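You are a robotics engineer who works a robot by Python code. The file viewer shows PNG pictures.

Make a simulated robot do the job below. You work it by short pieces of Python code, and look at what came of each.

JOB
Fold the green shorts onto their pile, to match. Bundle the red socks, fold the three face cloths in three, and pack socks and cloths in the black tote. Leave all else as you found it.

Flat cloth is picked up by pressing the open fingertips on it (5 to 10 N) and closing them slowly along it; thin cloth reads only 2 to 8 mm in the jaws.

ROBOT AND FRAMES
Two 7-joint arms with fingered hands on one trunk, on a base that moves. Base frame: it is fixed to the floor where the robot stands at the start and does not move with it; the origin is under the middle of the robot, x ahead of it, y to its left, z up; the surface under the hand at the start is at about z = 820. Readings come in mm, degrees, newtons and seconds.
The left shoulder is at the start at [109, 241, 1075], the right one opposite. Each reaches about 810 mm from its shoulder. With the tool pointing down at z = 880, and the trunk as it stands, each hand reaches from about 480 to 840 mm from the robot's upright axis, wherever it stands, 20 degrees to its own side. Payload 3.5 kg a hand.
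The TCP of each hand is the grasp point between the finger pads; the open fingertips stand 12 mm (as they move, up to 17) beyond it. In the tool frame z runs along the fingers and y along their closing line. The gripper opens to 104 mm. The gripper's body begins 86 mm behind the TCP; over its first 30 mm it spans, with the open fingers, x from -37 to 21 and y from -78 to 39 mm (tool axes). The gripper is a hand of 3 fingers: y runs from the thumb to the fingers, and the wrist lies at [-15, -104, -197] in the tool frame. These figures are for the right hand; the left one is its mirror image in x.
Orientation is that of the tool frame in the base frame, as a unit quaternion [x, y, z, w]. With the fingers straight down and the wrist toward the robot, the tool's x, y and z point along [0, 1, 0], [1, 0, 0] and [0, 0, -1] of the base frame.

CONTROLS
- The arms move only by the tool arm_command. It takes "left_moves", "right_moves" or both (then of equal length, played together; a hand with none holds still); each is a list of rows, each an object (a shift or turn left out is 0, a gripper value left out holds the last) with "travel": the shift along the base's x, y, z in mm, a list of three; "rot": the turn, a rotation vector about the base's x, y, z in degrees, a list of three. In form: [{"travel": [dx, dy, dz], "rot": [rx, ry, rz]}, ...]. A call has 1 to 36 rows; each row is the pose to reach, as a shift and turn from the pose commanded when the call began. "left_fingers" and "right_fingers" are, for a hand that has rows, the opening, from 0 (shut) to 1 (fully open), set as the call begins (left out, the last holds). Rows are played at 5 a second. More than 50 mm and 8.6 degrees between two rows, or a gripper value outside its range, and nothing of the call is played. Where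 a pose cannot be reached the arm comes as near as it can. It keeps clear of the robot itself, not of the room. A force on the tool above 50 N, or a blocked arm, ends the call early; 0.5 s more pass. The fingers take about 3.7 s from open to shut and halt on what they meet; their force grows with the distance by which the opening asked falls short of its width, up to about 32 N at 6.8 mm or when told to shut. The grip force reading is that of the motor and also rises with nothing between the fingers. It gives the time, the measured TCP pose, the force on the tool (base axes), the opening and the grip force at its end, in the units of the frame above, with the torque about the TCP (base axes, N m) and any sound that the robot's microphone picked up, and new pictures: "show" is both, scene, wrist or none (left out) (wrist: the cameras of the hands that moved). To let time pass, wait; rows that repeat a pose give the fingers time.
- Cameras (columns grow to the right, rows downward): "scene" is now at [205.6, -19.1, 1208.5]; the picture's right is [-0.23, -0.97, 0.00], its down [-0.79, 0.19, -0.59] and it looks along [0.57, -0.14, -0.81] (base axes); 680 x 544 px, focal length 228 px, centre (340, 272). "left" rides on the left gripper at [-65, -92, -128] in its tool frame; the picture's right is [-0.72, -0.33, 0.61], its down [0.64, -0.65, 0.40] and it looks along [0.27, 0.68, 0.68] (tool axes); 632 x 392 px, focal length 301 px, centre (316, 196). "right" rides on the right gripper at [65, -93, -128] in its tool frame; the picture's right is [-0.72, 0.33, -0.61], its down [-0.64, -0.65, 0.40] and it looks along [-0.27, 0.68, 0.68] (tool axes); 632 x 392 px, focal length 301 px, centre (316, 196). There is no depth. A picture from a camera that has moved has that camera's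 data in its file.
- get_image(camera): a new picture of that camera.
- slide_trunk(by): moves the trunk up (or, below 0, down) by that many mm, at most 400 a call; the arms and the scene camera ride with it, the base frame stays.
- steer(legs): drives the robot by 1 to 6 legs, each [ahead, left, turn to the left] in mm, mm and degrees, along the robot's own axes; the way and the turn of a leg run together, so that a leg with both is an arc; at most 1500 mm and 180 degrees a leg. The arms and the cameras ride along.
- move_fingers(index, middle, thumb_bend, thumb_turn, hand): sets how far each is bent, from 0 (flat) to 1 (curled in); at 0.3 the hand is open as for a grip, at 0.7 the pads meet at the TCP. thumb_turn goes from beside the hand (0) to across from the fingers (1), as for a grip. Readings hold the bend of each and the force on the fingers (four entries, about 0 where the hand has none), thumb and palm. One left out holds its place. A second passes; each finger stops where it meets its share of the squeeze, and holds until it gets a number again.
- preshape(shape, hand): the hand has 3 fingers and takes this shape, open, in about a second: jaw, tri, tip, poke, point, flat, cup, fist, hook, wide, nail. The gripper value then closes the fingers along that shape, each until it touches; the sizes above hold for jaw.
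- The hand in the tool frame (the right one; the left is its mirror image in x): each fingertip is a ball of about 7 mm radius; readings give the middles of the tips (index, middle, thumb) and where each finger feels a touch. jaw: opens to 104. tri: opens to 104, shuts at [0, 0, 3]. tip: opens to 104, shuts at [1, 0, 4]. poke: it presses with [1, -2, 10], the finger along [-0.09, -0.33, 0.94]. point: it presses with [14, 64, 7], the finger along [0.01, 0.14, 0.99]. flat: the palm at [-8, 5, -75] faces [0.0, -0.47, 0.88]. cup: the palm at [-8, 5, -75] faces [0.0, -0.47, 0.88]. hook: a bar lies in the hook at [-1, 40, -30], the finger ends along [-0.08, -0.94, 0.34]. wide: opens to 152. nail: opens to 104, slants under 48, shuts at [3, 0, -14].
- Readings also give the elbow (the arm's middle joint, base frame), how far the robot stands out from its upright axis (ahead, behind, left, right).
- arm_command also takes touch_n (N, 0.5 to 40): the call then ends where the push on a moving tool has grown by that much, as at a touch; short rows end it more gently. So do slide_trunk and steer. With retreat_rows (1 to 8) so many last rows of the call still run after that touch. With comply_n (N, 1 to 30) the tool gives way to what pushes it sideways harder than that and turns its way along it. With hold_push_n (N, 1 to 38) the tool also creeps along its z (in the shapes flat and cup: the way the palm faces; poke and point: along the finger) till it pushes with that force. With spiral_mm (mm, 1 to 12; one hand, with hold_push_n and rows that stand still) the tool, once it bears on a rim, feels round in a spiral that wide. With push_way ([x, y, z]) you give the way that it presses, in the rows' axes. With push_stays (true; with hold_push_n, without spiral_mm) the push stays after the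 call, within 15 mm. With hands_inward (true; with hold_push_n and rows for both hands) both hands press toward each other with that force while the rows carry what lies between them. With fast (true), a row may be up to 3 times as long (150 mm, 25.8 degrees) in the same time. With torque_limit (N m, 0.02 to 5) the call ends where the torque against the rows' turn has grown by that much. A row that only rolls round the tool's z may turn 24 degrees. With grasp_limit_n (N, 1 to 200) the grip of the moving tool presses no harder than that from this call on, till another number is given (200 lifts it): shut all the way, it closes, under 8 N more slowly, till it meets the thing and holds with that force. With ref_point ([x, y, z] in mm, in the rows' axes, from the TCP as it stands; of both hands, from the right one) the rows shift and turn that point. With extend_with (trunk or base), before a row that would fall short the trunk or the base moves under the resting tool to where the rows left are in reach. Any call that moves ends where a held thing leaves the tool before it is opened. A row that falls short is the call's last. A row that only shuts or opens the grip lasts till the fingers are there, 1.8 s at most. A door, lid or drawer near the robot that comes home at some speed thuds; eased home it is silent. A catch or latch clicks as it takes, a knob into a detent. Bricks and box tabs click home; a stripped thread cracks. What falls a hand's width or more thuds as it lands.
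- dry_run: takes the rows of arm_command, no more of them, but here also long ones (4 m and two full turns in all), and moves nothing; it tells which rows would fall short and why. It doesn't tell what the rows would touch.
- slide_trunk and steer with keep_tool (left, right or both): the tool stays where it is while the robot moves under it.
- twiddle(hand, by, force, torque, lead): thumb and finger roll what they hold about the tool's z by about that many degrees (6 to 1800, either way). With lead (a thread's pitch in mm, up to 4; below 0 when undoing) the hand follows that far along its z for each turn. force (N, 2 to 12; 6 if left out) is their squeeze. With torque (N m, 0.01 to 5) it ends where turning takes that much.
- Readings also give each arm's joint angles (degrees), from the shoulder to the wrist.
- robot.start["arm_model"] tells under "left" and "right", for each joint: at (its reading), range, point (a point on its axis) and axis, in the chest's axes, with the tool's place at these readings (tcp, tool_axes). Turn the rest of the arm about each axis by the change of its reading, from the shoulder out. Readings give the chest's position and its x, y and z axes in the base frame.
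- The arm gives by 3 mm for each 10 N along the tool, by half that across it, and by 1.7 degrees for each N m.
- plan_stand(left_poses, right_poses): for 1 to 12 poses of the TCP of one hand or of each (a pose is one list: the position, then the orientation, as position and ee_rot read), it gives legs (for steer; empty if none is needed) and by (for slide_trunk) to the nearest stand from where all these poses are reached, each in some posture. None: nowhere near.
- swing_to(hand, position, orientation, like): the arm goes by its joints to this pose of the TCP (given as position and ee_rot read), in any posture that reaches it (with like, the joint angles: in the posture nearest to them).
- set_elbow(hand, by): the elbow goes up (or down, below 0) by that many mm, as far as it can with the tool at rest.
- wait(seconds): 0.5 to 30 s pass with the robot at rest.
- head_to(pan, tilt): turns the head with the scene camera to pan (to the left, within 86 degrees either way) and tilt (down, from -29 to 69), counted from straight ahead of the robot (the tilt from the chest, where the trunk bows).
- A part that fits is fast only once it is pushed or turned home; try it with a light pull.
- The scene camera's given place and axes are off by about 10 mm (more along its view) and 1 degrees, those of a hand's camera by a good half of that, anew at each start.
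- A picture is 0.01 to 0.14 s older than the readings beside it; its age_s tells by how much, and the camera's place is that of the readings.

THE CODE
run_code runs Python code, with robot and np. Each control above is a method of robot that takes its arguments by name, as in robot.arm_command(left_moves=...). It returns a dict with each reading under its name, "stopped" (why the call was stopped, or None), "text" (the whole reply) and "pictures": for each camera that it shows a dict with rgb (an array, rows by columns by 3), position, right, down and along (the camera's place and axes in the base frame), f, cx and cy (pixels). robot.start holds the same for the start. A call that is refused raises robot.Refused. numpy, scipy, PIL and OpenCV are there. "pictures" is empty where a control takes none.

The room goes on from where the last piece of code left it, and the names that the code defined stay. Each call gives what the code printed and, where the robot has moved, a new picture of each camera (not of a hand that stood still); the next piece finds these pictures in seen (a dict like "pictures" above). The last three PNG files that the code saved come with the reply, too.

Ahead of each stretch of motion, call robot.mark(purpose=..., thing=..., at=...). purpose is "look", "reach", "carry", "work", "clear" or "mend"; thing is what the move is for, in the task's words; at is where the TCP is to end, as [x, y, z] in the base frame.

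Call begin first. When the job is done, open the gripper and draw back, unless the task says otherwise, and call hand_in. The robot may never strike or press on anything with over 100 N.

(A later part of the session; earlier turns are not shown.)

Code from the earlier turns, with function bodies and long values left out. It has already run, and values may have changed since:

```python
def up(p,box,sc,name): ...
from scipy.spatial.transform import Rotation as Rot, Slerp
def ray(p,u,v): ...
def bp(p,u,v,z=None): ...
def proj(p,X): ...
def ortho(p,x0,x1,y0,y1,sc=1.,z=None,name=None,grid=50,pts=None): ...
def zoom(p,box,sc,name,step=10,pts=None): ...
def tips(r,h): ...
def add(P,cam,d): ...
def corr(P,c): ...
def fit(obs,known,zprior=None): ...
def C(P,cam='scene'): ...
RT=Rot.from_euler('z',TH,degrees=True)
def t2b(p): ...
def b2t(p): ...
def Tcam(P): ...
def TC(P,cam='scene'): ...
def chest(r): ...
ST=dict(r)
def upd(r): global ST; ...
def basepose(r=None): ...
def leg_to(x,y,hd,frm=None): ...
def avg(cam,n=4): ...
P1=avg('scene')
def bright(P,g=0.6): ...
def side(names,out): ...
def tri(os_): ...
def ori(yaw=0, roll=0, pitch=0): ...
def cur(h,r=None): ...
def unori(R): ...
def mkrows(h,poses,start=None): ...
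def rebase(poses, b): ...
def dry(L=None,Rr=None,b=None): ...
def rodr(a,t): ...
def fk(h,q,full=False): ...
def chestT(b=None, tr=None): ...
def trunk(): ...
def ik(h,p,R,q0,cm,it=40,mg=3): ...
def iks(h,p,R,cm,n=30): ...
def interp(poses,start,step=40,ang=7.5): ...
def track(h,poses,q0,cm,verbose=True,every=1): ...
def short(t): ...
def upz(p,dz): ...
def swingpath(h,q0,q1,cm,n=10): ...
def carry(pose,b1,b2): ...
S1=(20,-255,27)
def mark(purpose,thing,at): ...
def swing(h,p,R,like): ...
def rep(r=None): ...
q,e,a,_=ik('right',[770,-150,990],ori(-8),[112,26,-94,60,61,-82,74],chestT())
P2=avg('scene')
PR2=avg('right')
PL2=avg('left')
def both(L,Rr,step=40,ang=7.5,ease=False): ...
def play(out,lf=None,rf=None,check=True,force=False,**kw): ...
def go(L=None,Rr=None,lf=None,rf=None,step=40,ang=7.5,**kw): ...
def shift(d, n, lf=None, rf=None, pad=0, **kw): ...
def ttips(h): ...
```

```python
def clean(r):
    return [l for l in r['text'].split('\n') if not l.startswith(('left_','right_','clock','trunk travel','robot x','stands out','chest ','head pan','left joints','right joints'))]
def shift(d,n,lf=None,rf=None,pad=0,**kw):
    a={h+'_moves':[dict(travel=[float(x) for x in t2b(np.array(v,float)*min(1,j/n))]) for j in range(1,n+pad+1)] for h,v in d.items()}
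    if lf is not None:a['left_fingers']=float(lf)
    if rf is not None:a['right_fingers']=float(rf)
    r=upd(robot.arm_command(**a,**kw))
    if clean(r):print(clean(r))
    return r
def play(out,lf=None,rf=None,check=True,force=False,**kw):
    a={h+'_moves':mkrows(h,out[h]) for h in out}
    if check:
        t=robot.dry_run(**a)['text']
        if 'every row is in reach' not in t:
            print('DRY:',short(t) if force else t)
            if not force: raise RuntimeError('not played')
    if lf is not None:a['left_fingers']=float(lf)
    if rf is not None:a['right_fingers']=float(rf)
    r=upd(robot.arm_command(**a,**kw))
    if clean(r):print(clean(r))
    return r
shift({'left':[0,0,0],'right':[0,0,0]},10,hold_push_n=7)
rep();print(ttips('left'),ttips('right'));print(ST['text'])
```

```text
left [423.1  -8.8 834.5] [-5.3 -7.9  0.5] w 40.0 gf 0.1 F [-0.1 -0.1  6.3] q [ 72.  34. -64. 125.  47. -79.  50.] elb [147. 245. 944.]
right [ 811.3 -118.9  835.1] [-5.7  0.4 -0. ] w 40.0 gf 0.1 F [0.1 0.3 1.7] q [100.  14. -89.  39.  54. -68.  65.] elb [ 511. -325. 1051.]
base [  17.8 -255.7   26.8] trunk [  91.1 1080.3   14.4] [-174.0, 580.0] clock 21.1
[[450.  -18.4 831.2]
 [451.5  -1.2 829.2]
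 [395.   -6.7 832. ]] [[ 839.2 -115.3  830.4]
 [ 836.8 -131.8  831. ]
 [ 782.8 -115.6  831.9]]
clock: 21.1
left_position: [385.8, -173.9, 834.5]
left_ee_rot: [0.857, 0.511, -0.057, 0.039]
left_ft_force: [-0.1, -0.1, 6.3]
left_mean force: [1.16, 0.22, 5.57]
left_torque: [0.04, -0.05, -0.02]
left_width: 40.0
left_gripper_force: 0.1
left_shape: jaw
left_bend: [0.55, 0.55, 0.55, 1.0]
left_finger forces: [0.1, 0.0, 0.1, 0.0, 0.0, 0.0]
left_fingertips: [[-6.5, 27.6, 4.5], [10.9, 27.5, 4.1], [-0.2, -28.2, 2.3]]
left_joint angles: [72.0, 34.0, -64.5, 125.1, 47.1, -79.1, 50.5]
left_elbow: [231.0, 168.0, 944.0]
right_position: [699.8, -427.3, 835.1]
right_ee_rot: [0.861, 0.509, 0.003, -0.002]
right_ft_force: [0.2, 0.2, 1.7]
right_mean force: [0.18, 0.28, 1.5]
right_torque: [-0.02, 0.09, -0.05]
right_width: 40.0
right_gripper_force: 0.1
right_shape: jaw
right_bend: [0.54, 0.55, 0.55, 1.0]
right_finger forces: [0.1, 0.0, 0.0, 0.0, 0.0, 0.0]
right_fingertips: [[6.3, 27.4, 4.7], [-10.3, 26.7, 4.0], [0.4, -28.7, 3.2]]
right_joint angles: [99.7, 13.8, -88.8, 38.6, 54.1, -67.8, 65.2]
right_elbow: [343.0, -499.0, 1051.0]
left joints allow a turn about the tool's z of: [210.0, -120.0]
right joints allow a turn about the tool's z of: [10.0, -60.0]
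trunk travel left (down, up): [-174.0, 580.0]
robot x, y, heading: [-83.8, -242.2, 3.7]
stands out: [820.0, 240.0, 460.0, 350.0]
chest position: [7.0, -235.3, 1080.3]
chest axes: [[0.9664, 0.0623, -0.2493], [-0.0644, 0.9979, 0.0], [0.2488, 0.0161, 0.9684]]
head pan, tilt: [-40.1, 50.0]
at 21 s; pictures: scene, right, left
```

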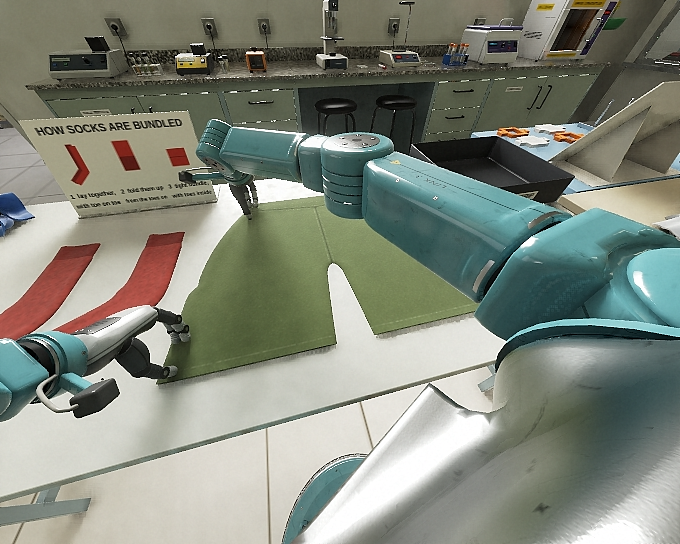

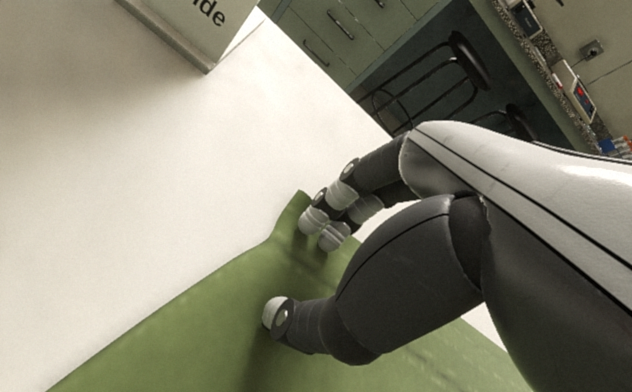

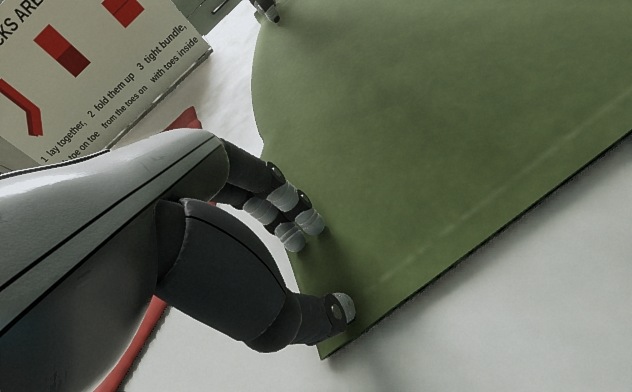

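```python
shift({'left':[0,0,0],'right':[0,0,0]},4,hold_push_n=8)
rep()
shift({'left':[18,-1.5,0],'right':[-18,2,0]},7,lf=0,rf=0,pad=3,hold_push_n=8)
rep();print(ST['left_finger forces'],ST['right_finger forces']);print(ttips('left'),ttips('right'))
```

```text
left [423.2  -9.2 834.4] [-5.3 -7.9  0.5] w 40.3 gf 0.1 F [0.  0.4 8.1] q [ 72.  34. -65. 125.  47. -79.  50.] elb [147. 244. 943.]
right [ 811.3 -118.9  833. ] [-5.7  0.4  0.2] w 41.0 gf 0.1 F [0.1 0.1 6.3] q [ 99.  14. -89.  38.  54. -67.  65.] elb [ 511. -324. 1049.]
base [  17.7 -255.7   26.8] trunk [  90.4 1080.5   14.4] [-174.0, 580.0] clock 22.1
left [440.2 -11.6 833.9] [-5.2 -8.1  0.2] w 0.0 gf 32.4 F [ 0.8 -1.3  6.6] q [ 73.  31. -65. 121.  48. -78.  49.] elb [159. 237. 944.]
right [ 793.  -116.9  833.3] [-5.7  0.4  0.1] w 0.0 gf 31.7 F [-0.6 -0.9  6.8] q [ 99.  17. -89.  48.  52. -71.  71.] elb [ 516. -342. 1049.]
base [  17.7 -255.7   26.8] trunk [  90.5 1080.4   14.4] [-174.0, 580.0] clock 24.7
[0.0, 0.1, 0.0, 0.0, 0.0, 0.0] [0.1, 0.0, 0.1, 0.1, 0.0, 0.0]
[[441.9 -19.5 831.5]
 [443.1  -2.1 830.1]
 [429.9 -10.4 829.9]] [[ 799.1 -110.7  830.7]
 [ 796.1 -126.1  829.7]
 [ 785.3 -117.3  830.6]]
at 25 s; pictures: scene, right, left
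```

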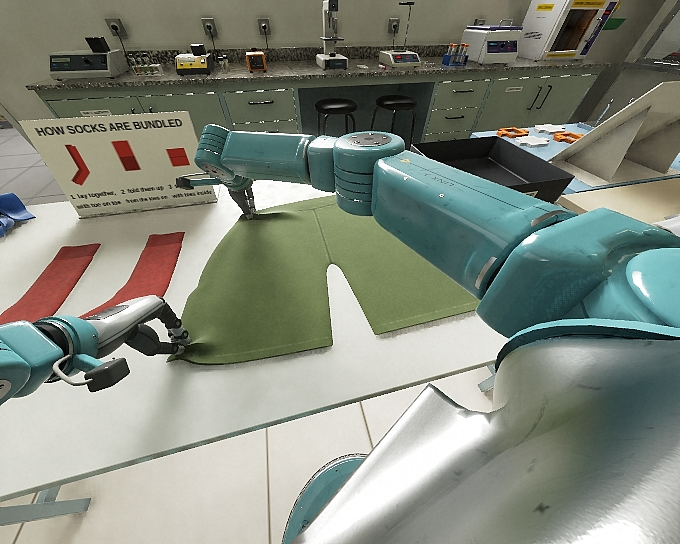

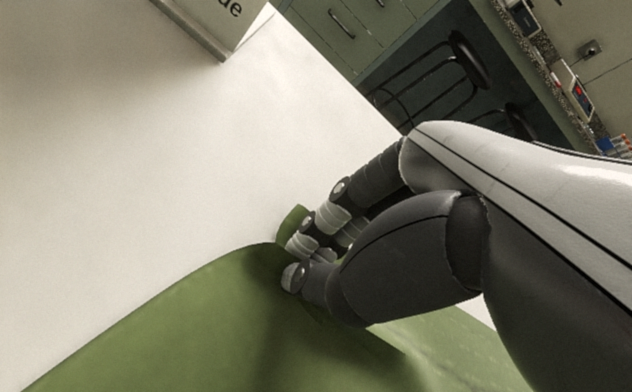

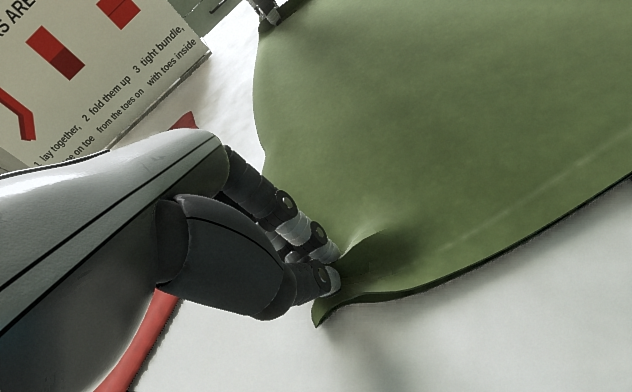

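```python
zoom(bright(avg('left')),(220,180,440,350),6,'a.png',0)
zoom(bright(avg('right')),(220,170,440,370),5,'b.png',0)
zoom(bright(avg('scene')),(110,280,290,390),7,'c.png',0)
print(ST['text'])
```

```text
clock: 24.7
left_position: [400.4, -183.2, 833.9]
left_ee_rot: [0.856, 0.511, -0.06, 0.038]
left_ft_force: [0.2, -1.5, 6.6]
left_mean force: [1.01, -0.73, 7.68]
left_torque: [-0.01, 0.14, -0.02]
left_width: 0.0
left_gripper_force: 32.4
left_shape: jaw
left_bend: [0.7, 0.71, 0.7, 1.0]
left_finger forces: [0.0, 0.1, 0.0, 0.0, 0.0, 0.0]
left_fingertips: [[-7.2, 2.4, 3.5], [10.2, 2.0, 2.4], [0.9, -10.4, 3.9]]
left_joint angles: [72.9, 31.4, -64.7, 120.7, 47.7, -78.4, 48.9]
left_elbow: [239.0, 156.0, 944.0]
right_position: [683.8, -418.3, 833.3]
right_ee_rot: [0.861, 0.509, 0.003, -0.001]
right_ft_force: [-0.9, -0.6, 6.8]
right_mean force: [0.91, -0.63, 7.84]
right_torque: [-0.05, 0.17, -0.04]
right_width: 0.0
right_gripper_force: 31.7
right_shape: jaw
right_bend: [0.71, 0.71, 0.7, 1.0]
right_finger forces: [0.1, 0.0, 0.1, 0.1, 0.0, 0.0]
right_fingertips: [[6.7, 5.4, 2.6], [-8.9, 4.0, 3.6], [-1.2, -7.7, 2.7]]
right_joint angles: [99.4, 17.3, -89.1, 48.4, 52.1, -71.2, 70.8]
right_elbow: [341.0, -517.0, 1049.0]
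left joints allow a turn about the tool's z of: [200.0, -120.0]
right joints allow a turn about the tool's z of: [20.0, -70.0]
trunk travel left (down, up): [-174.0, 580.0]
robot x, y, heading: [-83.9, -242.2, 3.7]
stands out: [800.0, 240.0, 440.0, 370.0]
chest position: [6.3, -235.3, 1080.4]
chest axes: [[0.9666, 0.0623, -0.2487], [-0.0644, 0.9979, 0.0], [0.2482, 0.0161, 0.9686]]
head pan, tilt: [-40.0, 50.0]
at 25 s; pictures: a.png, b.png, c.png
```

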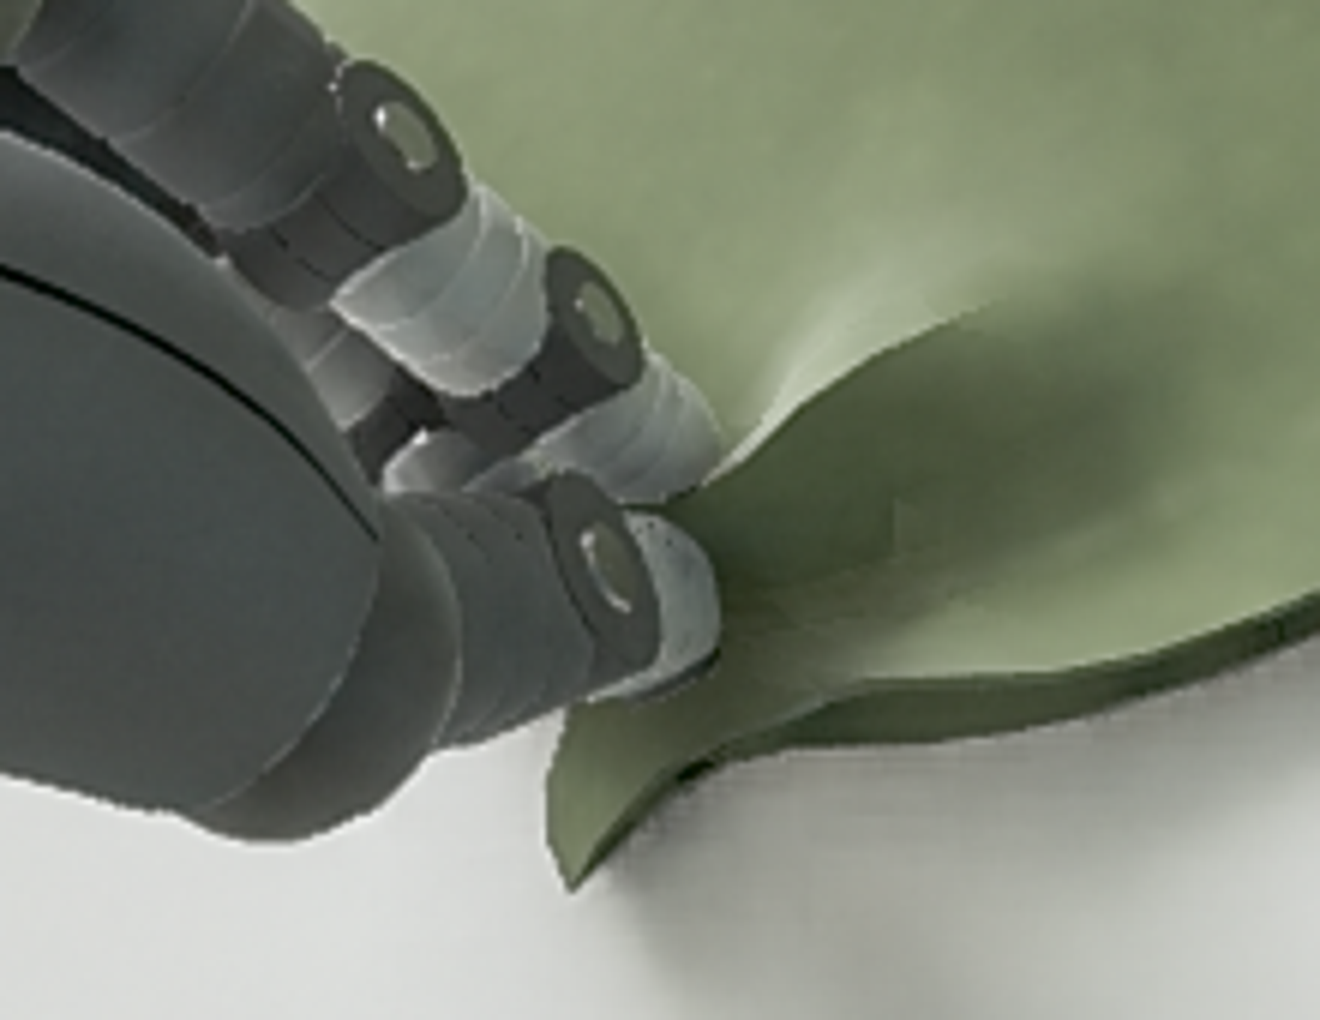

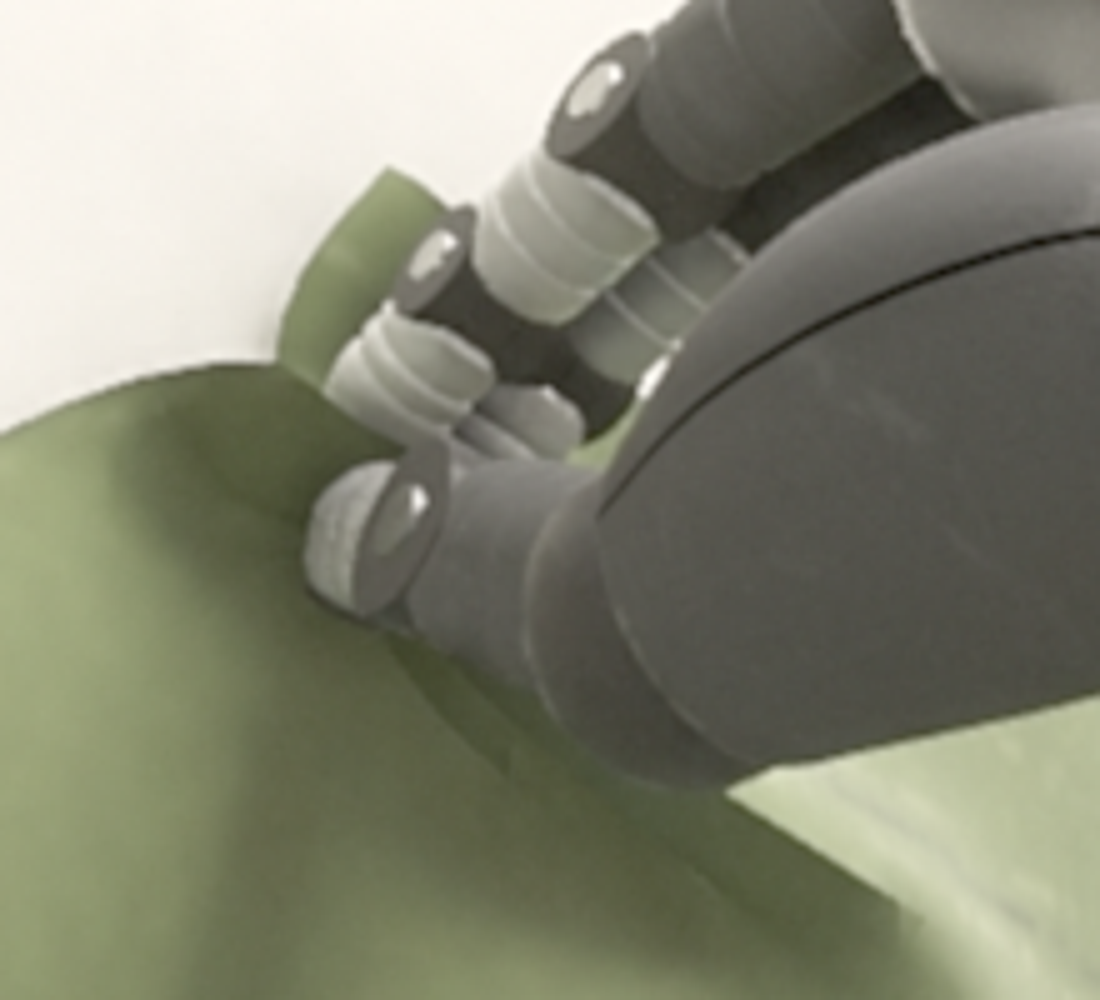

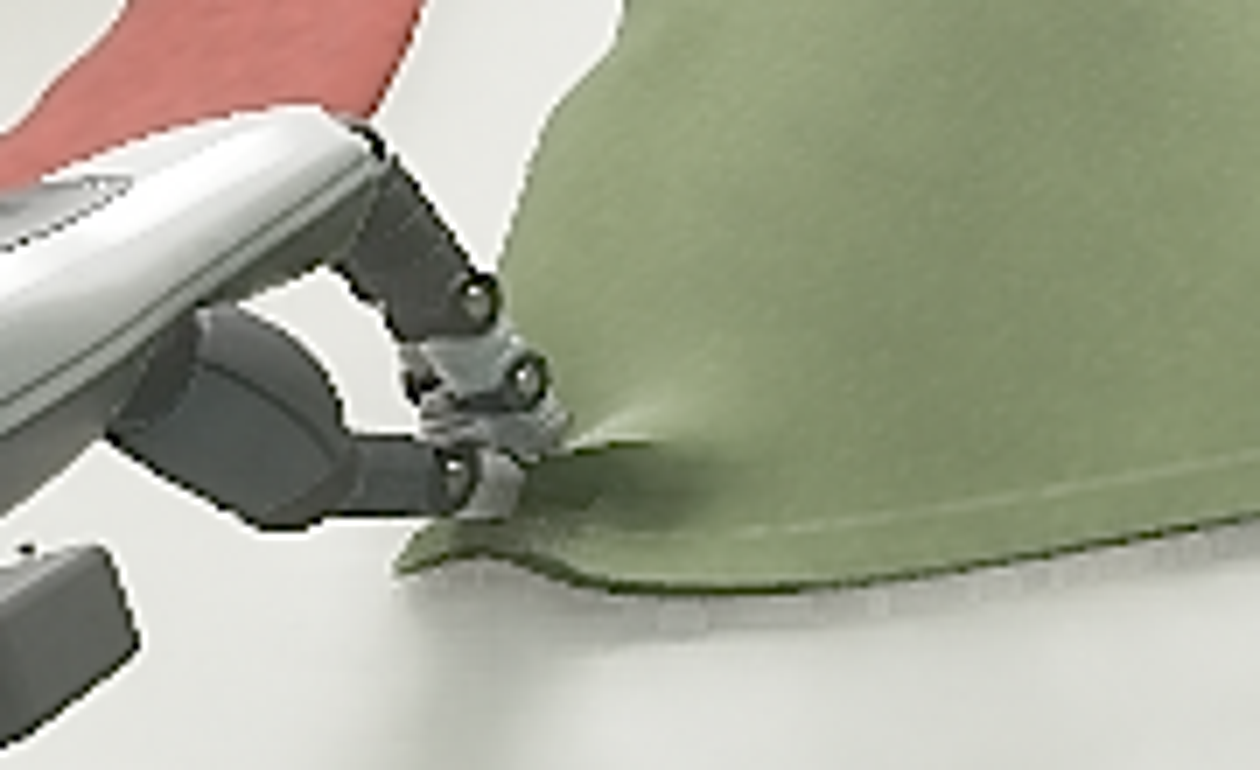

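```python
mark('work','green shorts',[447,-100,965])
go([([442,-35,875],ori(-6,-8)),([447,-105,965],ori(-8,-8))],[([796,-126,862],ori(-7,2)),([803,-146,915],ori(-8,5))],step=[14,20])
rep()
```

```text
left [ 446.7 -104.5  961.2] [-8.  -7.8 -0.2] w 0.0 gf 32.3 F [ 1.7  0.3 -0.4] q [ 92.  12. -61. 116.  59. -94.  60.] elb [ 253.  179. 1022.]
right [ 803.6 -145.6  912.2] [-8.2  4.9 -0. ] w 0.0 gf 31.7 F [-0.3  0.3  0.8] q [105.  25. -84.  57.  54. -77.  70.] elb [ 525. -383. 1082.]
base [  17.7 -255.7   26.8] trunk [  91.2 1080.5   14.4] [-174.0, 580.0] clock 27.4
at 27 s; pictures: scene, right, left
```

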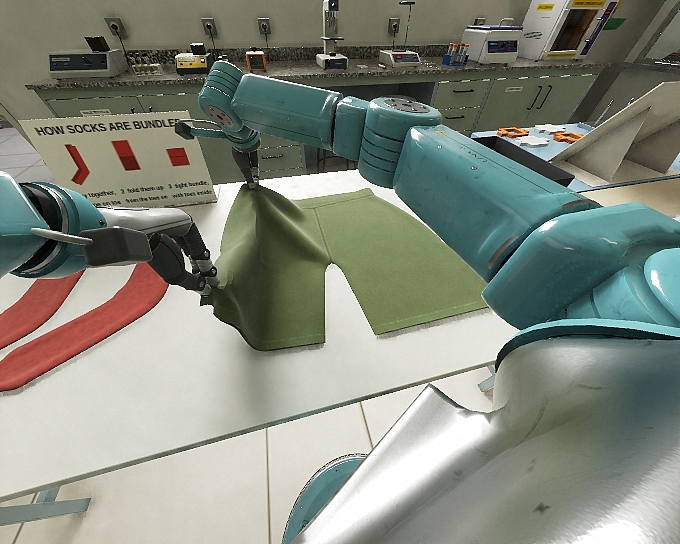

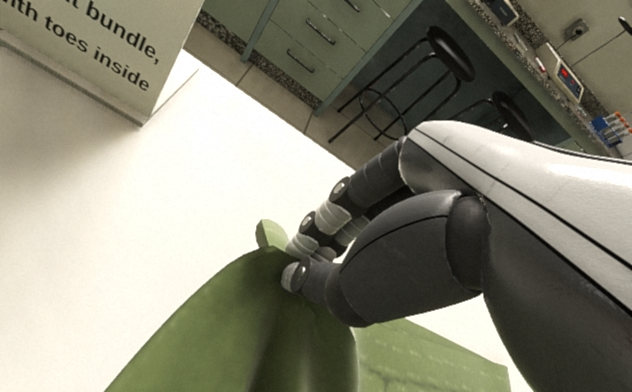

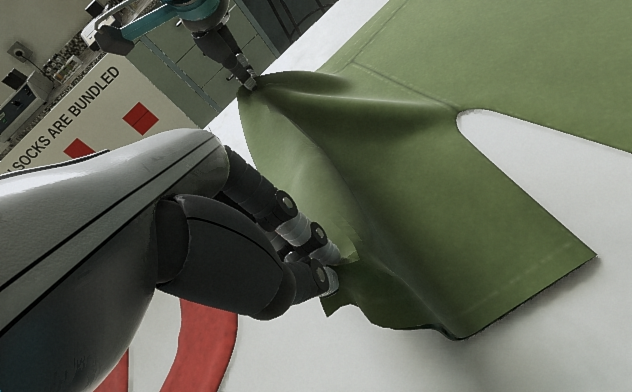

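```python
S2=(38,-715,36.5)
LC=carry(cur('left'),basepose(),S2);RC=carry(cur('right'),basepose(),S2);print(LC[0],RC[0])
LD=([440,-590,850],ori(2,25));RD=([793,-484,850],ori(8,35))
print(short(dry([LD],[RD],S2)))
mark('work','green shorts',LC[0])
upd(robot.steer(legs=[leg_to(*S2)]));rep()
```

```text
[ 435.2 -493.5  961.2] [ 794.  -473.7  912.2]
every row is in reach
left [ 434.1 -490.6  960.8] [ 2.3 -7.8 -0.1] w 0.0 gf 32.3 F [ 1.9  0.2 -0.8] q [ 92.  12. -61. 116.  59. -94.  59.] elb [ 193. -247. 1022.]
right [ 792.1 -467.6  911.7] [2.1 4.9 0. ] w 0.0 gf 32.1 F [-0.6  0.4  0.8] q [105.  25. -84.  57.  54. -77.  70.] elb [ 561. -750. 1081.]
base [  40.6 -714.6   37.1] trunk [  88.8 1080.5   14.4] [-174.0, 580.0] clock 31.1
at 31 s; pictures: scene, right, left
```

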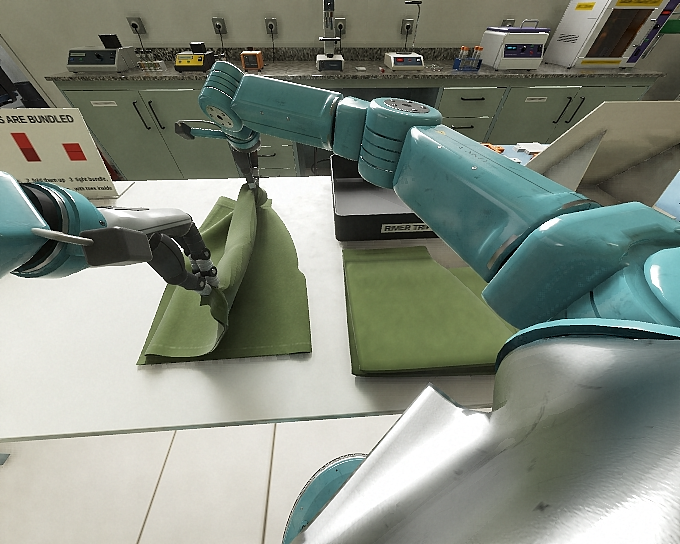

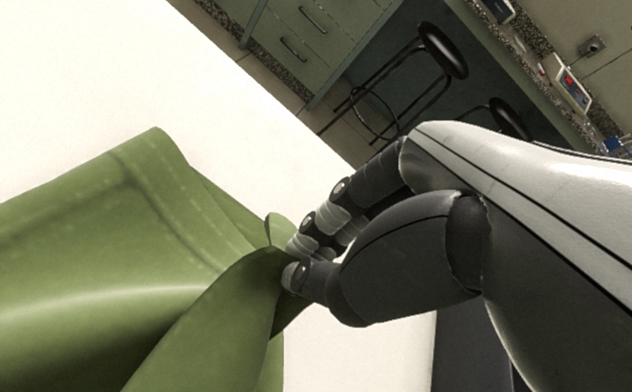

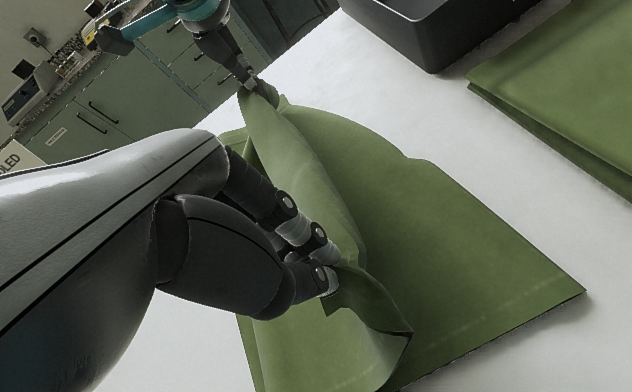

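```python
def look(cams=('scene',),n=3):
    global V
    V={c:TC(avg(c,n),c) for c in cams};return V
look(('scene','left','right'))
ortho(V['scene'],320,920,-700,-200,1.5,z=827,name='t1.png',grid=50)
ortho(V['left'],320,920,-700,-200,1.5,z=827,name='t2.png',grid=50)
side(['t1.png','t2.png'],'a.png')
zoom(bright(V['scene'],.8),(120,170,330,380),5,'b.png',0)
ortho(V['right'],700,920,-560,-260,3,z=830,name='c.png',grid=20)
```

```text
at 31 s; pictures: a.png, b.png, c.png
```

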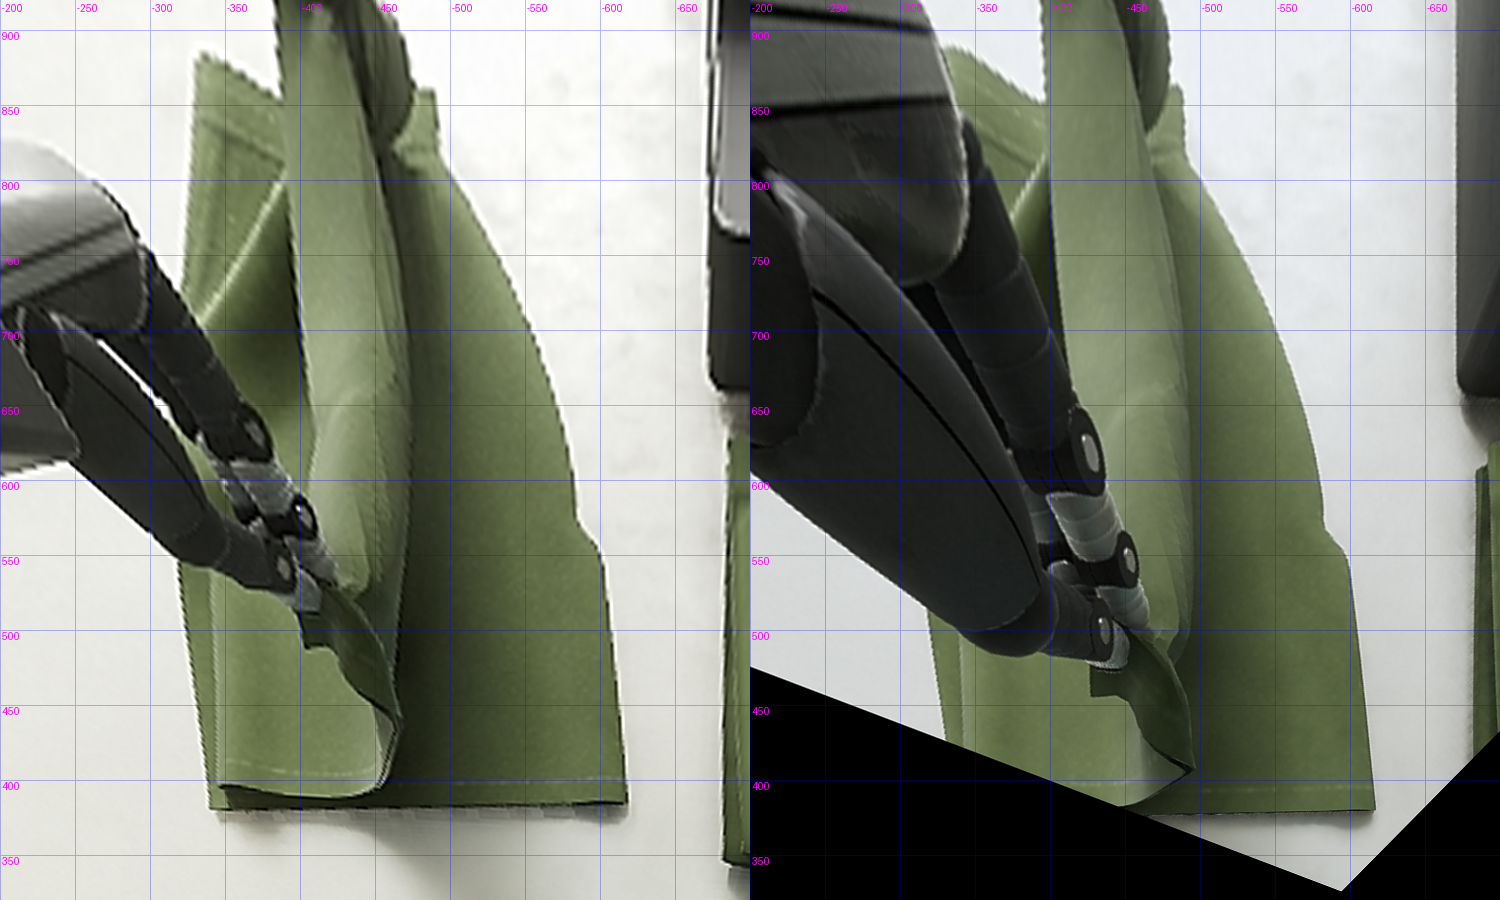

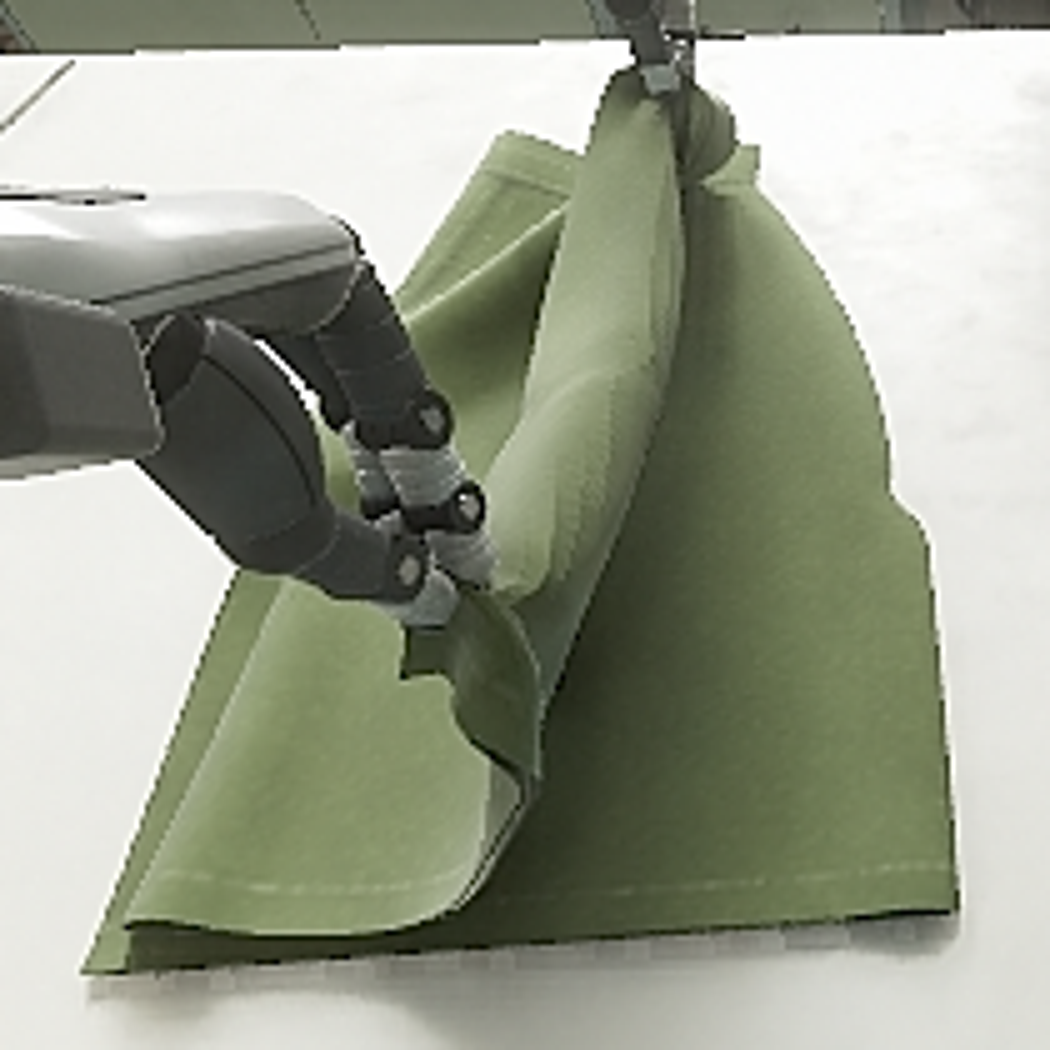

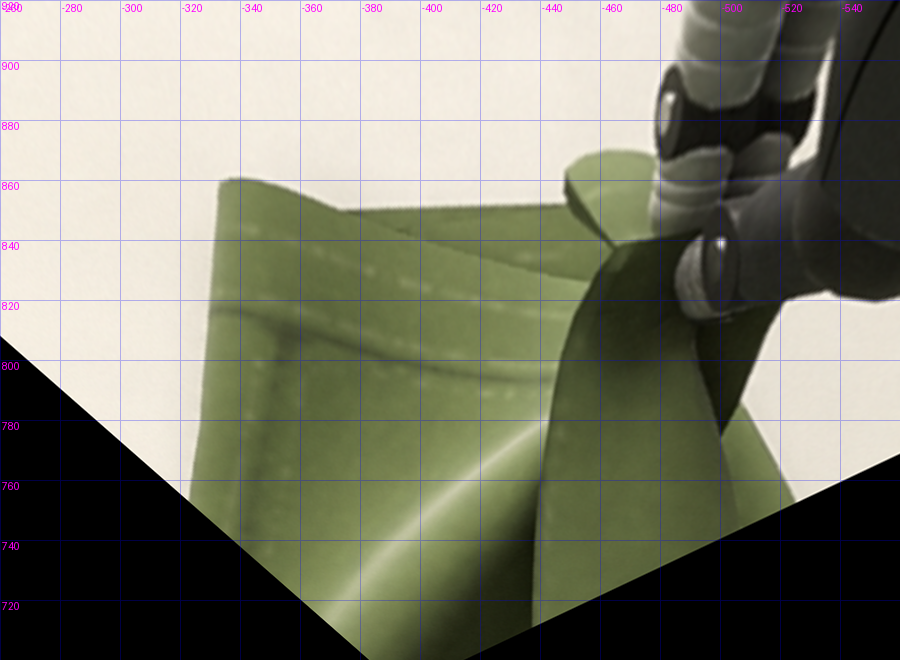

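```python
mark('mend','green shorts',[790,-330,985])
go([([436,-468,972],ori(3,5)),([438,-445,975],ori(4,18))],[([791,-410,965],ori(6,25)),([788,-330,985],ori(10,46))],step=22,ang=6)
rep()
look(('scene','right'))
ortho(V['right'],640,920,-560,-240,3,z=830,name='a.png',grid=20)
```

```text
left [ 438.1 -445.3  975. ] [ 4.1 17.9  0.1] w 0.0 gf 31.8 F [ 0.9  0.8 -0.5] q [112.  10. -79. 113.  61. -99.  59.] elb [ 205. -257. 1121.]
right [ 787.9 -330.   985. ] [ 9.9 46.1  0. ] w 0.4 gf 31.9 F [ 0.3 -0.2  1.4] q [100.  19. -68.  45.  64. -46.  69.] elb [ 550. -723. 1063.]
base [  40.7 -715.1   37.1] trunk [  89.4 1079.6   14.5] [-174.0, 580.0] clock 33.4
at 34 s; pictures: scene, right, left, a.png
```

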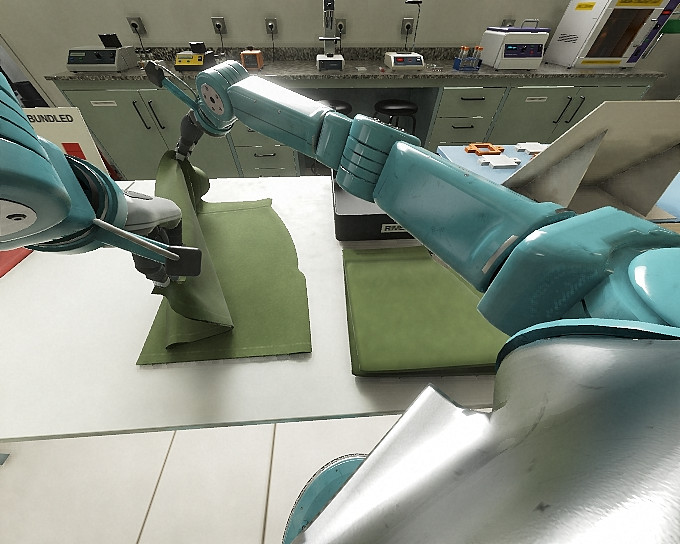

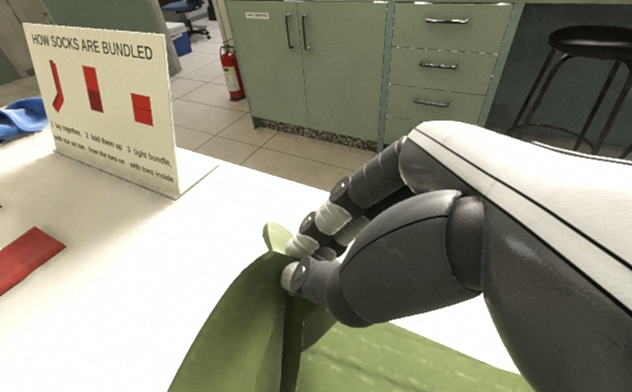

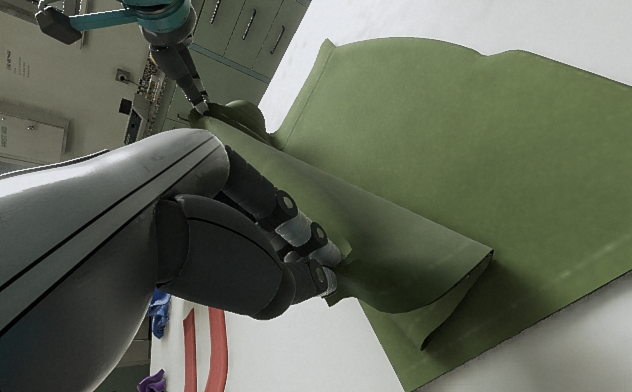

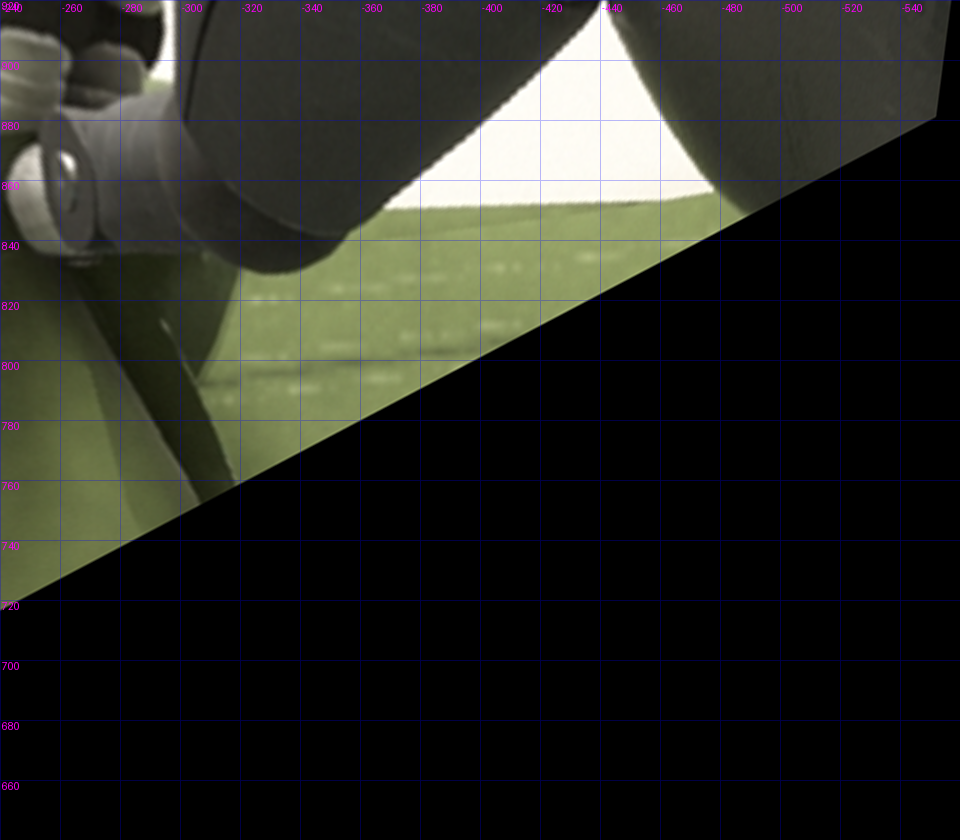

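```python
look(('scene','left'))
ortho(V['scene'],320,920,-700,-200,1.5,z=827,name='t1.png',grid=50)
ortho(V['left'],320,920,-700,-200,1.5,z=827,name='t2.png',grid=50)
side(['t1.png','t2.png'],'a.png')
zoom(bright(V['scene'],.8),(120,140,330,380),4.5,'b.png',0)
print(tri([(V['scene'],(166,348)),(V['left'],(421,349))]),tri([(V['scene'],(234,327)),(V['left'],(494,252))]))
```

```text
(array([ 394.5, -393.3,  851.8]), [0.6063716532886799, 0.9689262733138441]) (array([ 423.7, -488.3,  851. ]), [1.8566875747185432, 3.8702691695071176])
at 34 s; pictures: a.png, b.png
```

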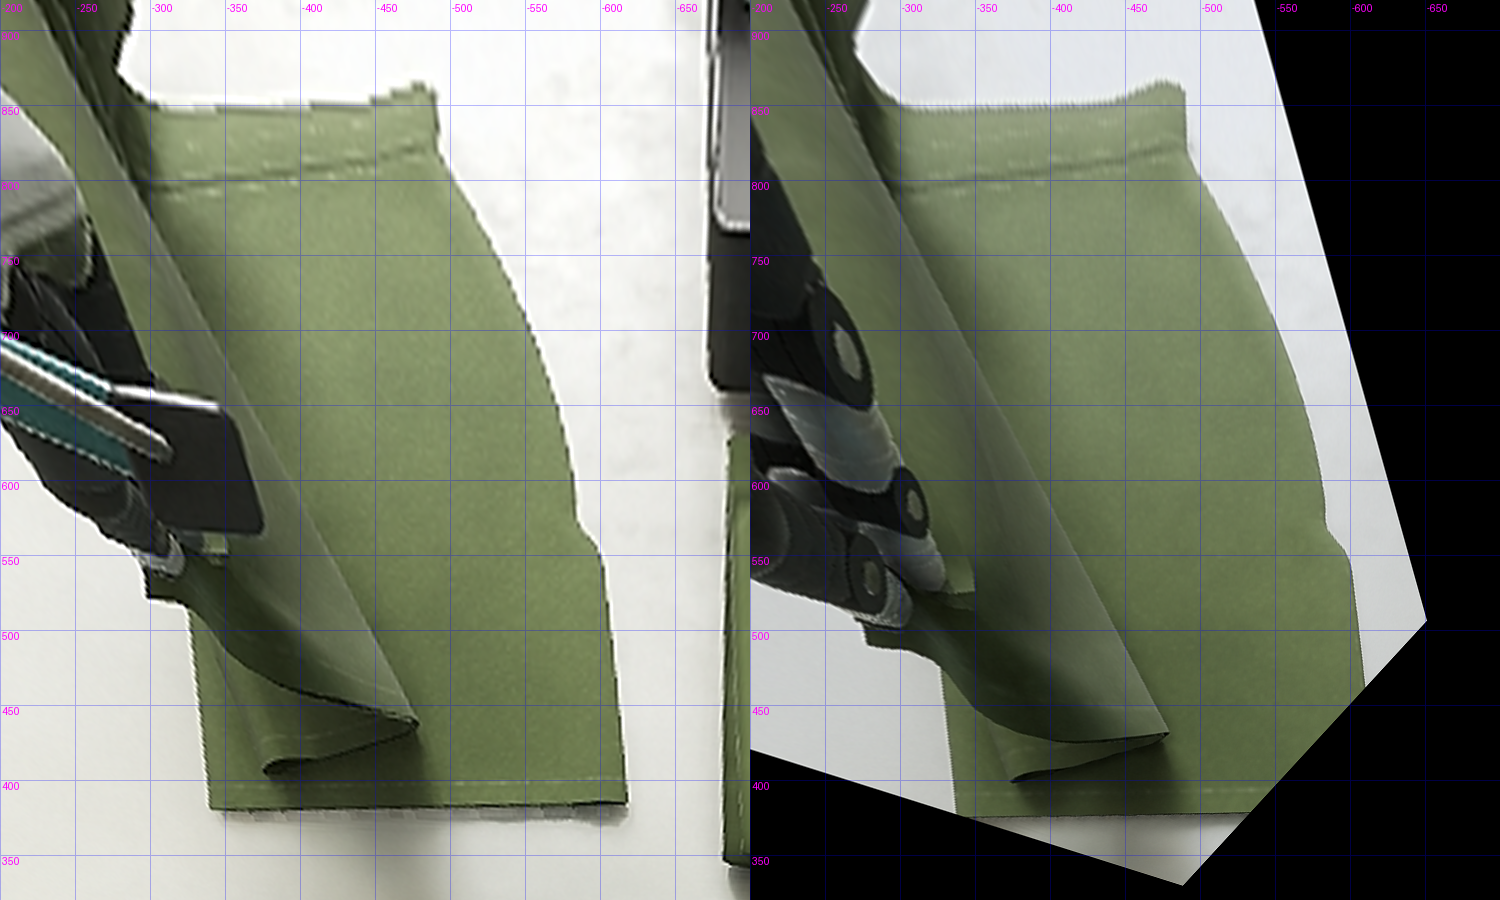

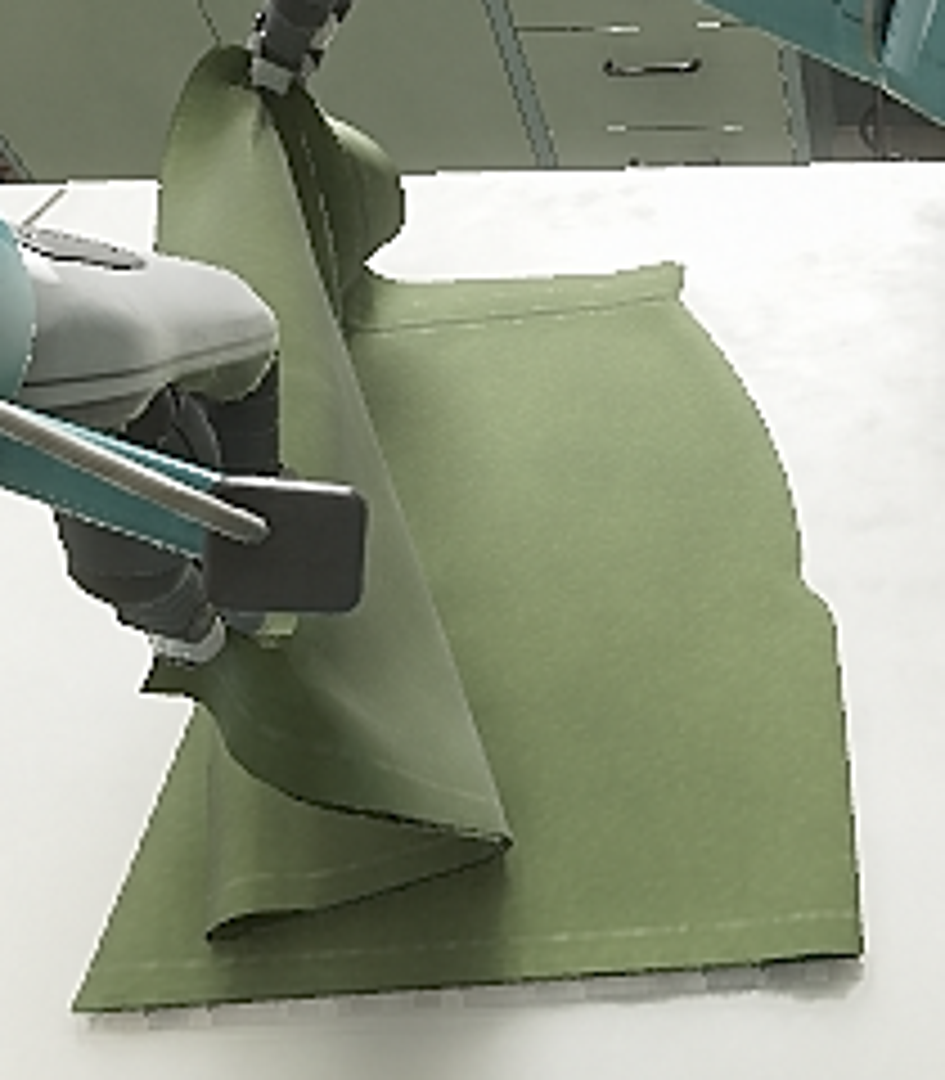

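```python
mark('work','green shorts',[440,-582,852])
go([([438,-470,952],ori(3,20)),([438,-515,912],ori(2,26)),([438,-578,856],ori(2,30))],[([792,-365,935],ori(9,46)),([794,-412,892],ori(8,46)),([795,-462,852],ori(8,46))],step=16,ang=6)
rep()
look(('scene','left','right'))
ortho(V['scene'],320,920,-700,-200,1.5,z=830,name='t1.png',grid=50)
ortho(V['left'],320,920,-700,-200,1.5,z=830,name='t2.png',grid=50)
side(['t1.png','t2.png'],'a.png')
zoom(bright(V['scene'],.8),(120,170,340,380),4.5,'b.png',0)
```

```text
left [ 438.4 -578.   856. ] [ 2.1 30.  -0.2] w 0.0 gf 31.8 F [ 1.2  1.8 -0.1] q [ 102.  -20.  -96.  100.   46. -107.   71.] elb [ 278. -395. 1060.]
right [ 795.1 -462.3  851.9] [ 8.1 46.2 -0.2] w 0.4 gf 31.8 F [0.6 0.7 1.9] q [ 81.  45. -69.  73.  57. -34.  80.] elb [ 562. -863.  992.]
base [  40.7 -715.1   37.1] trunk [  89.  1080.5   14.4] [-174.0, 580.0] clock 37.4
at 38 s; pictures: scene, right, left, a.png, b.png
```

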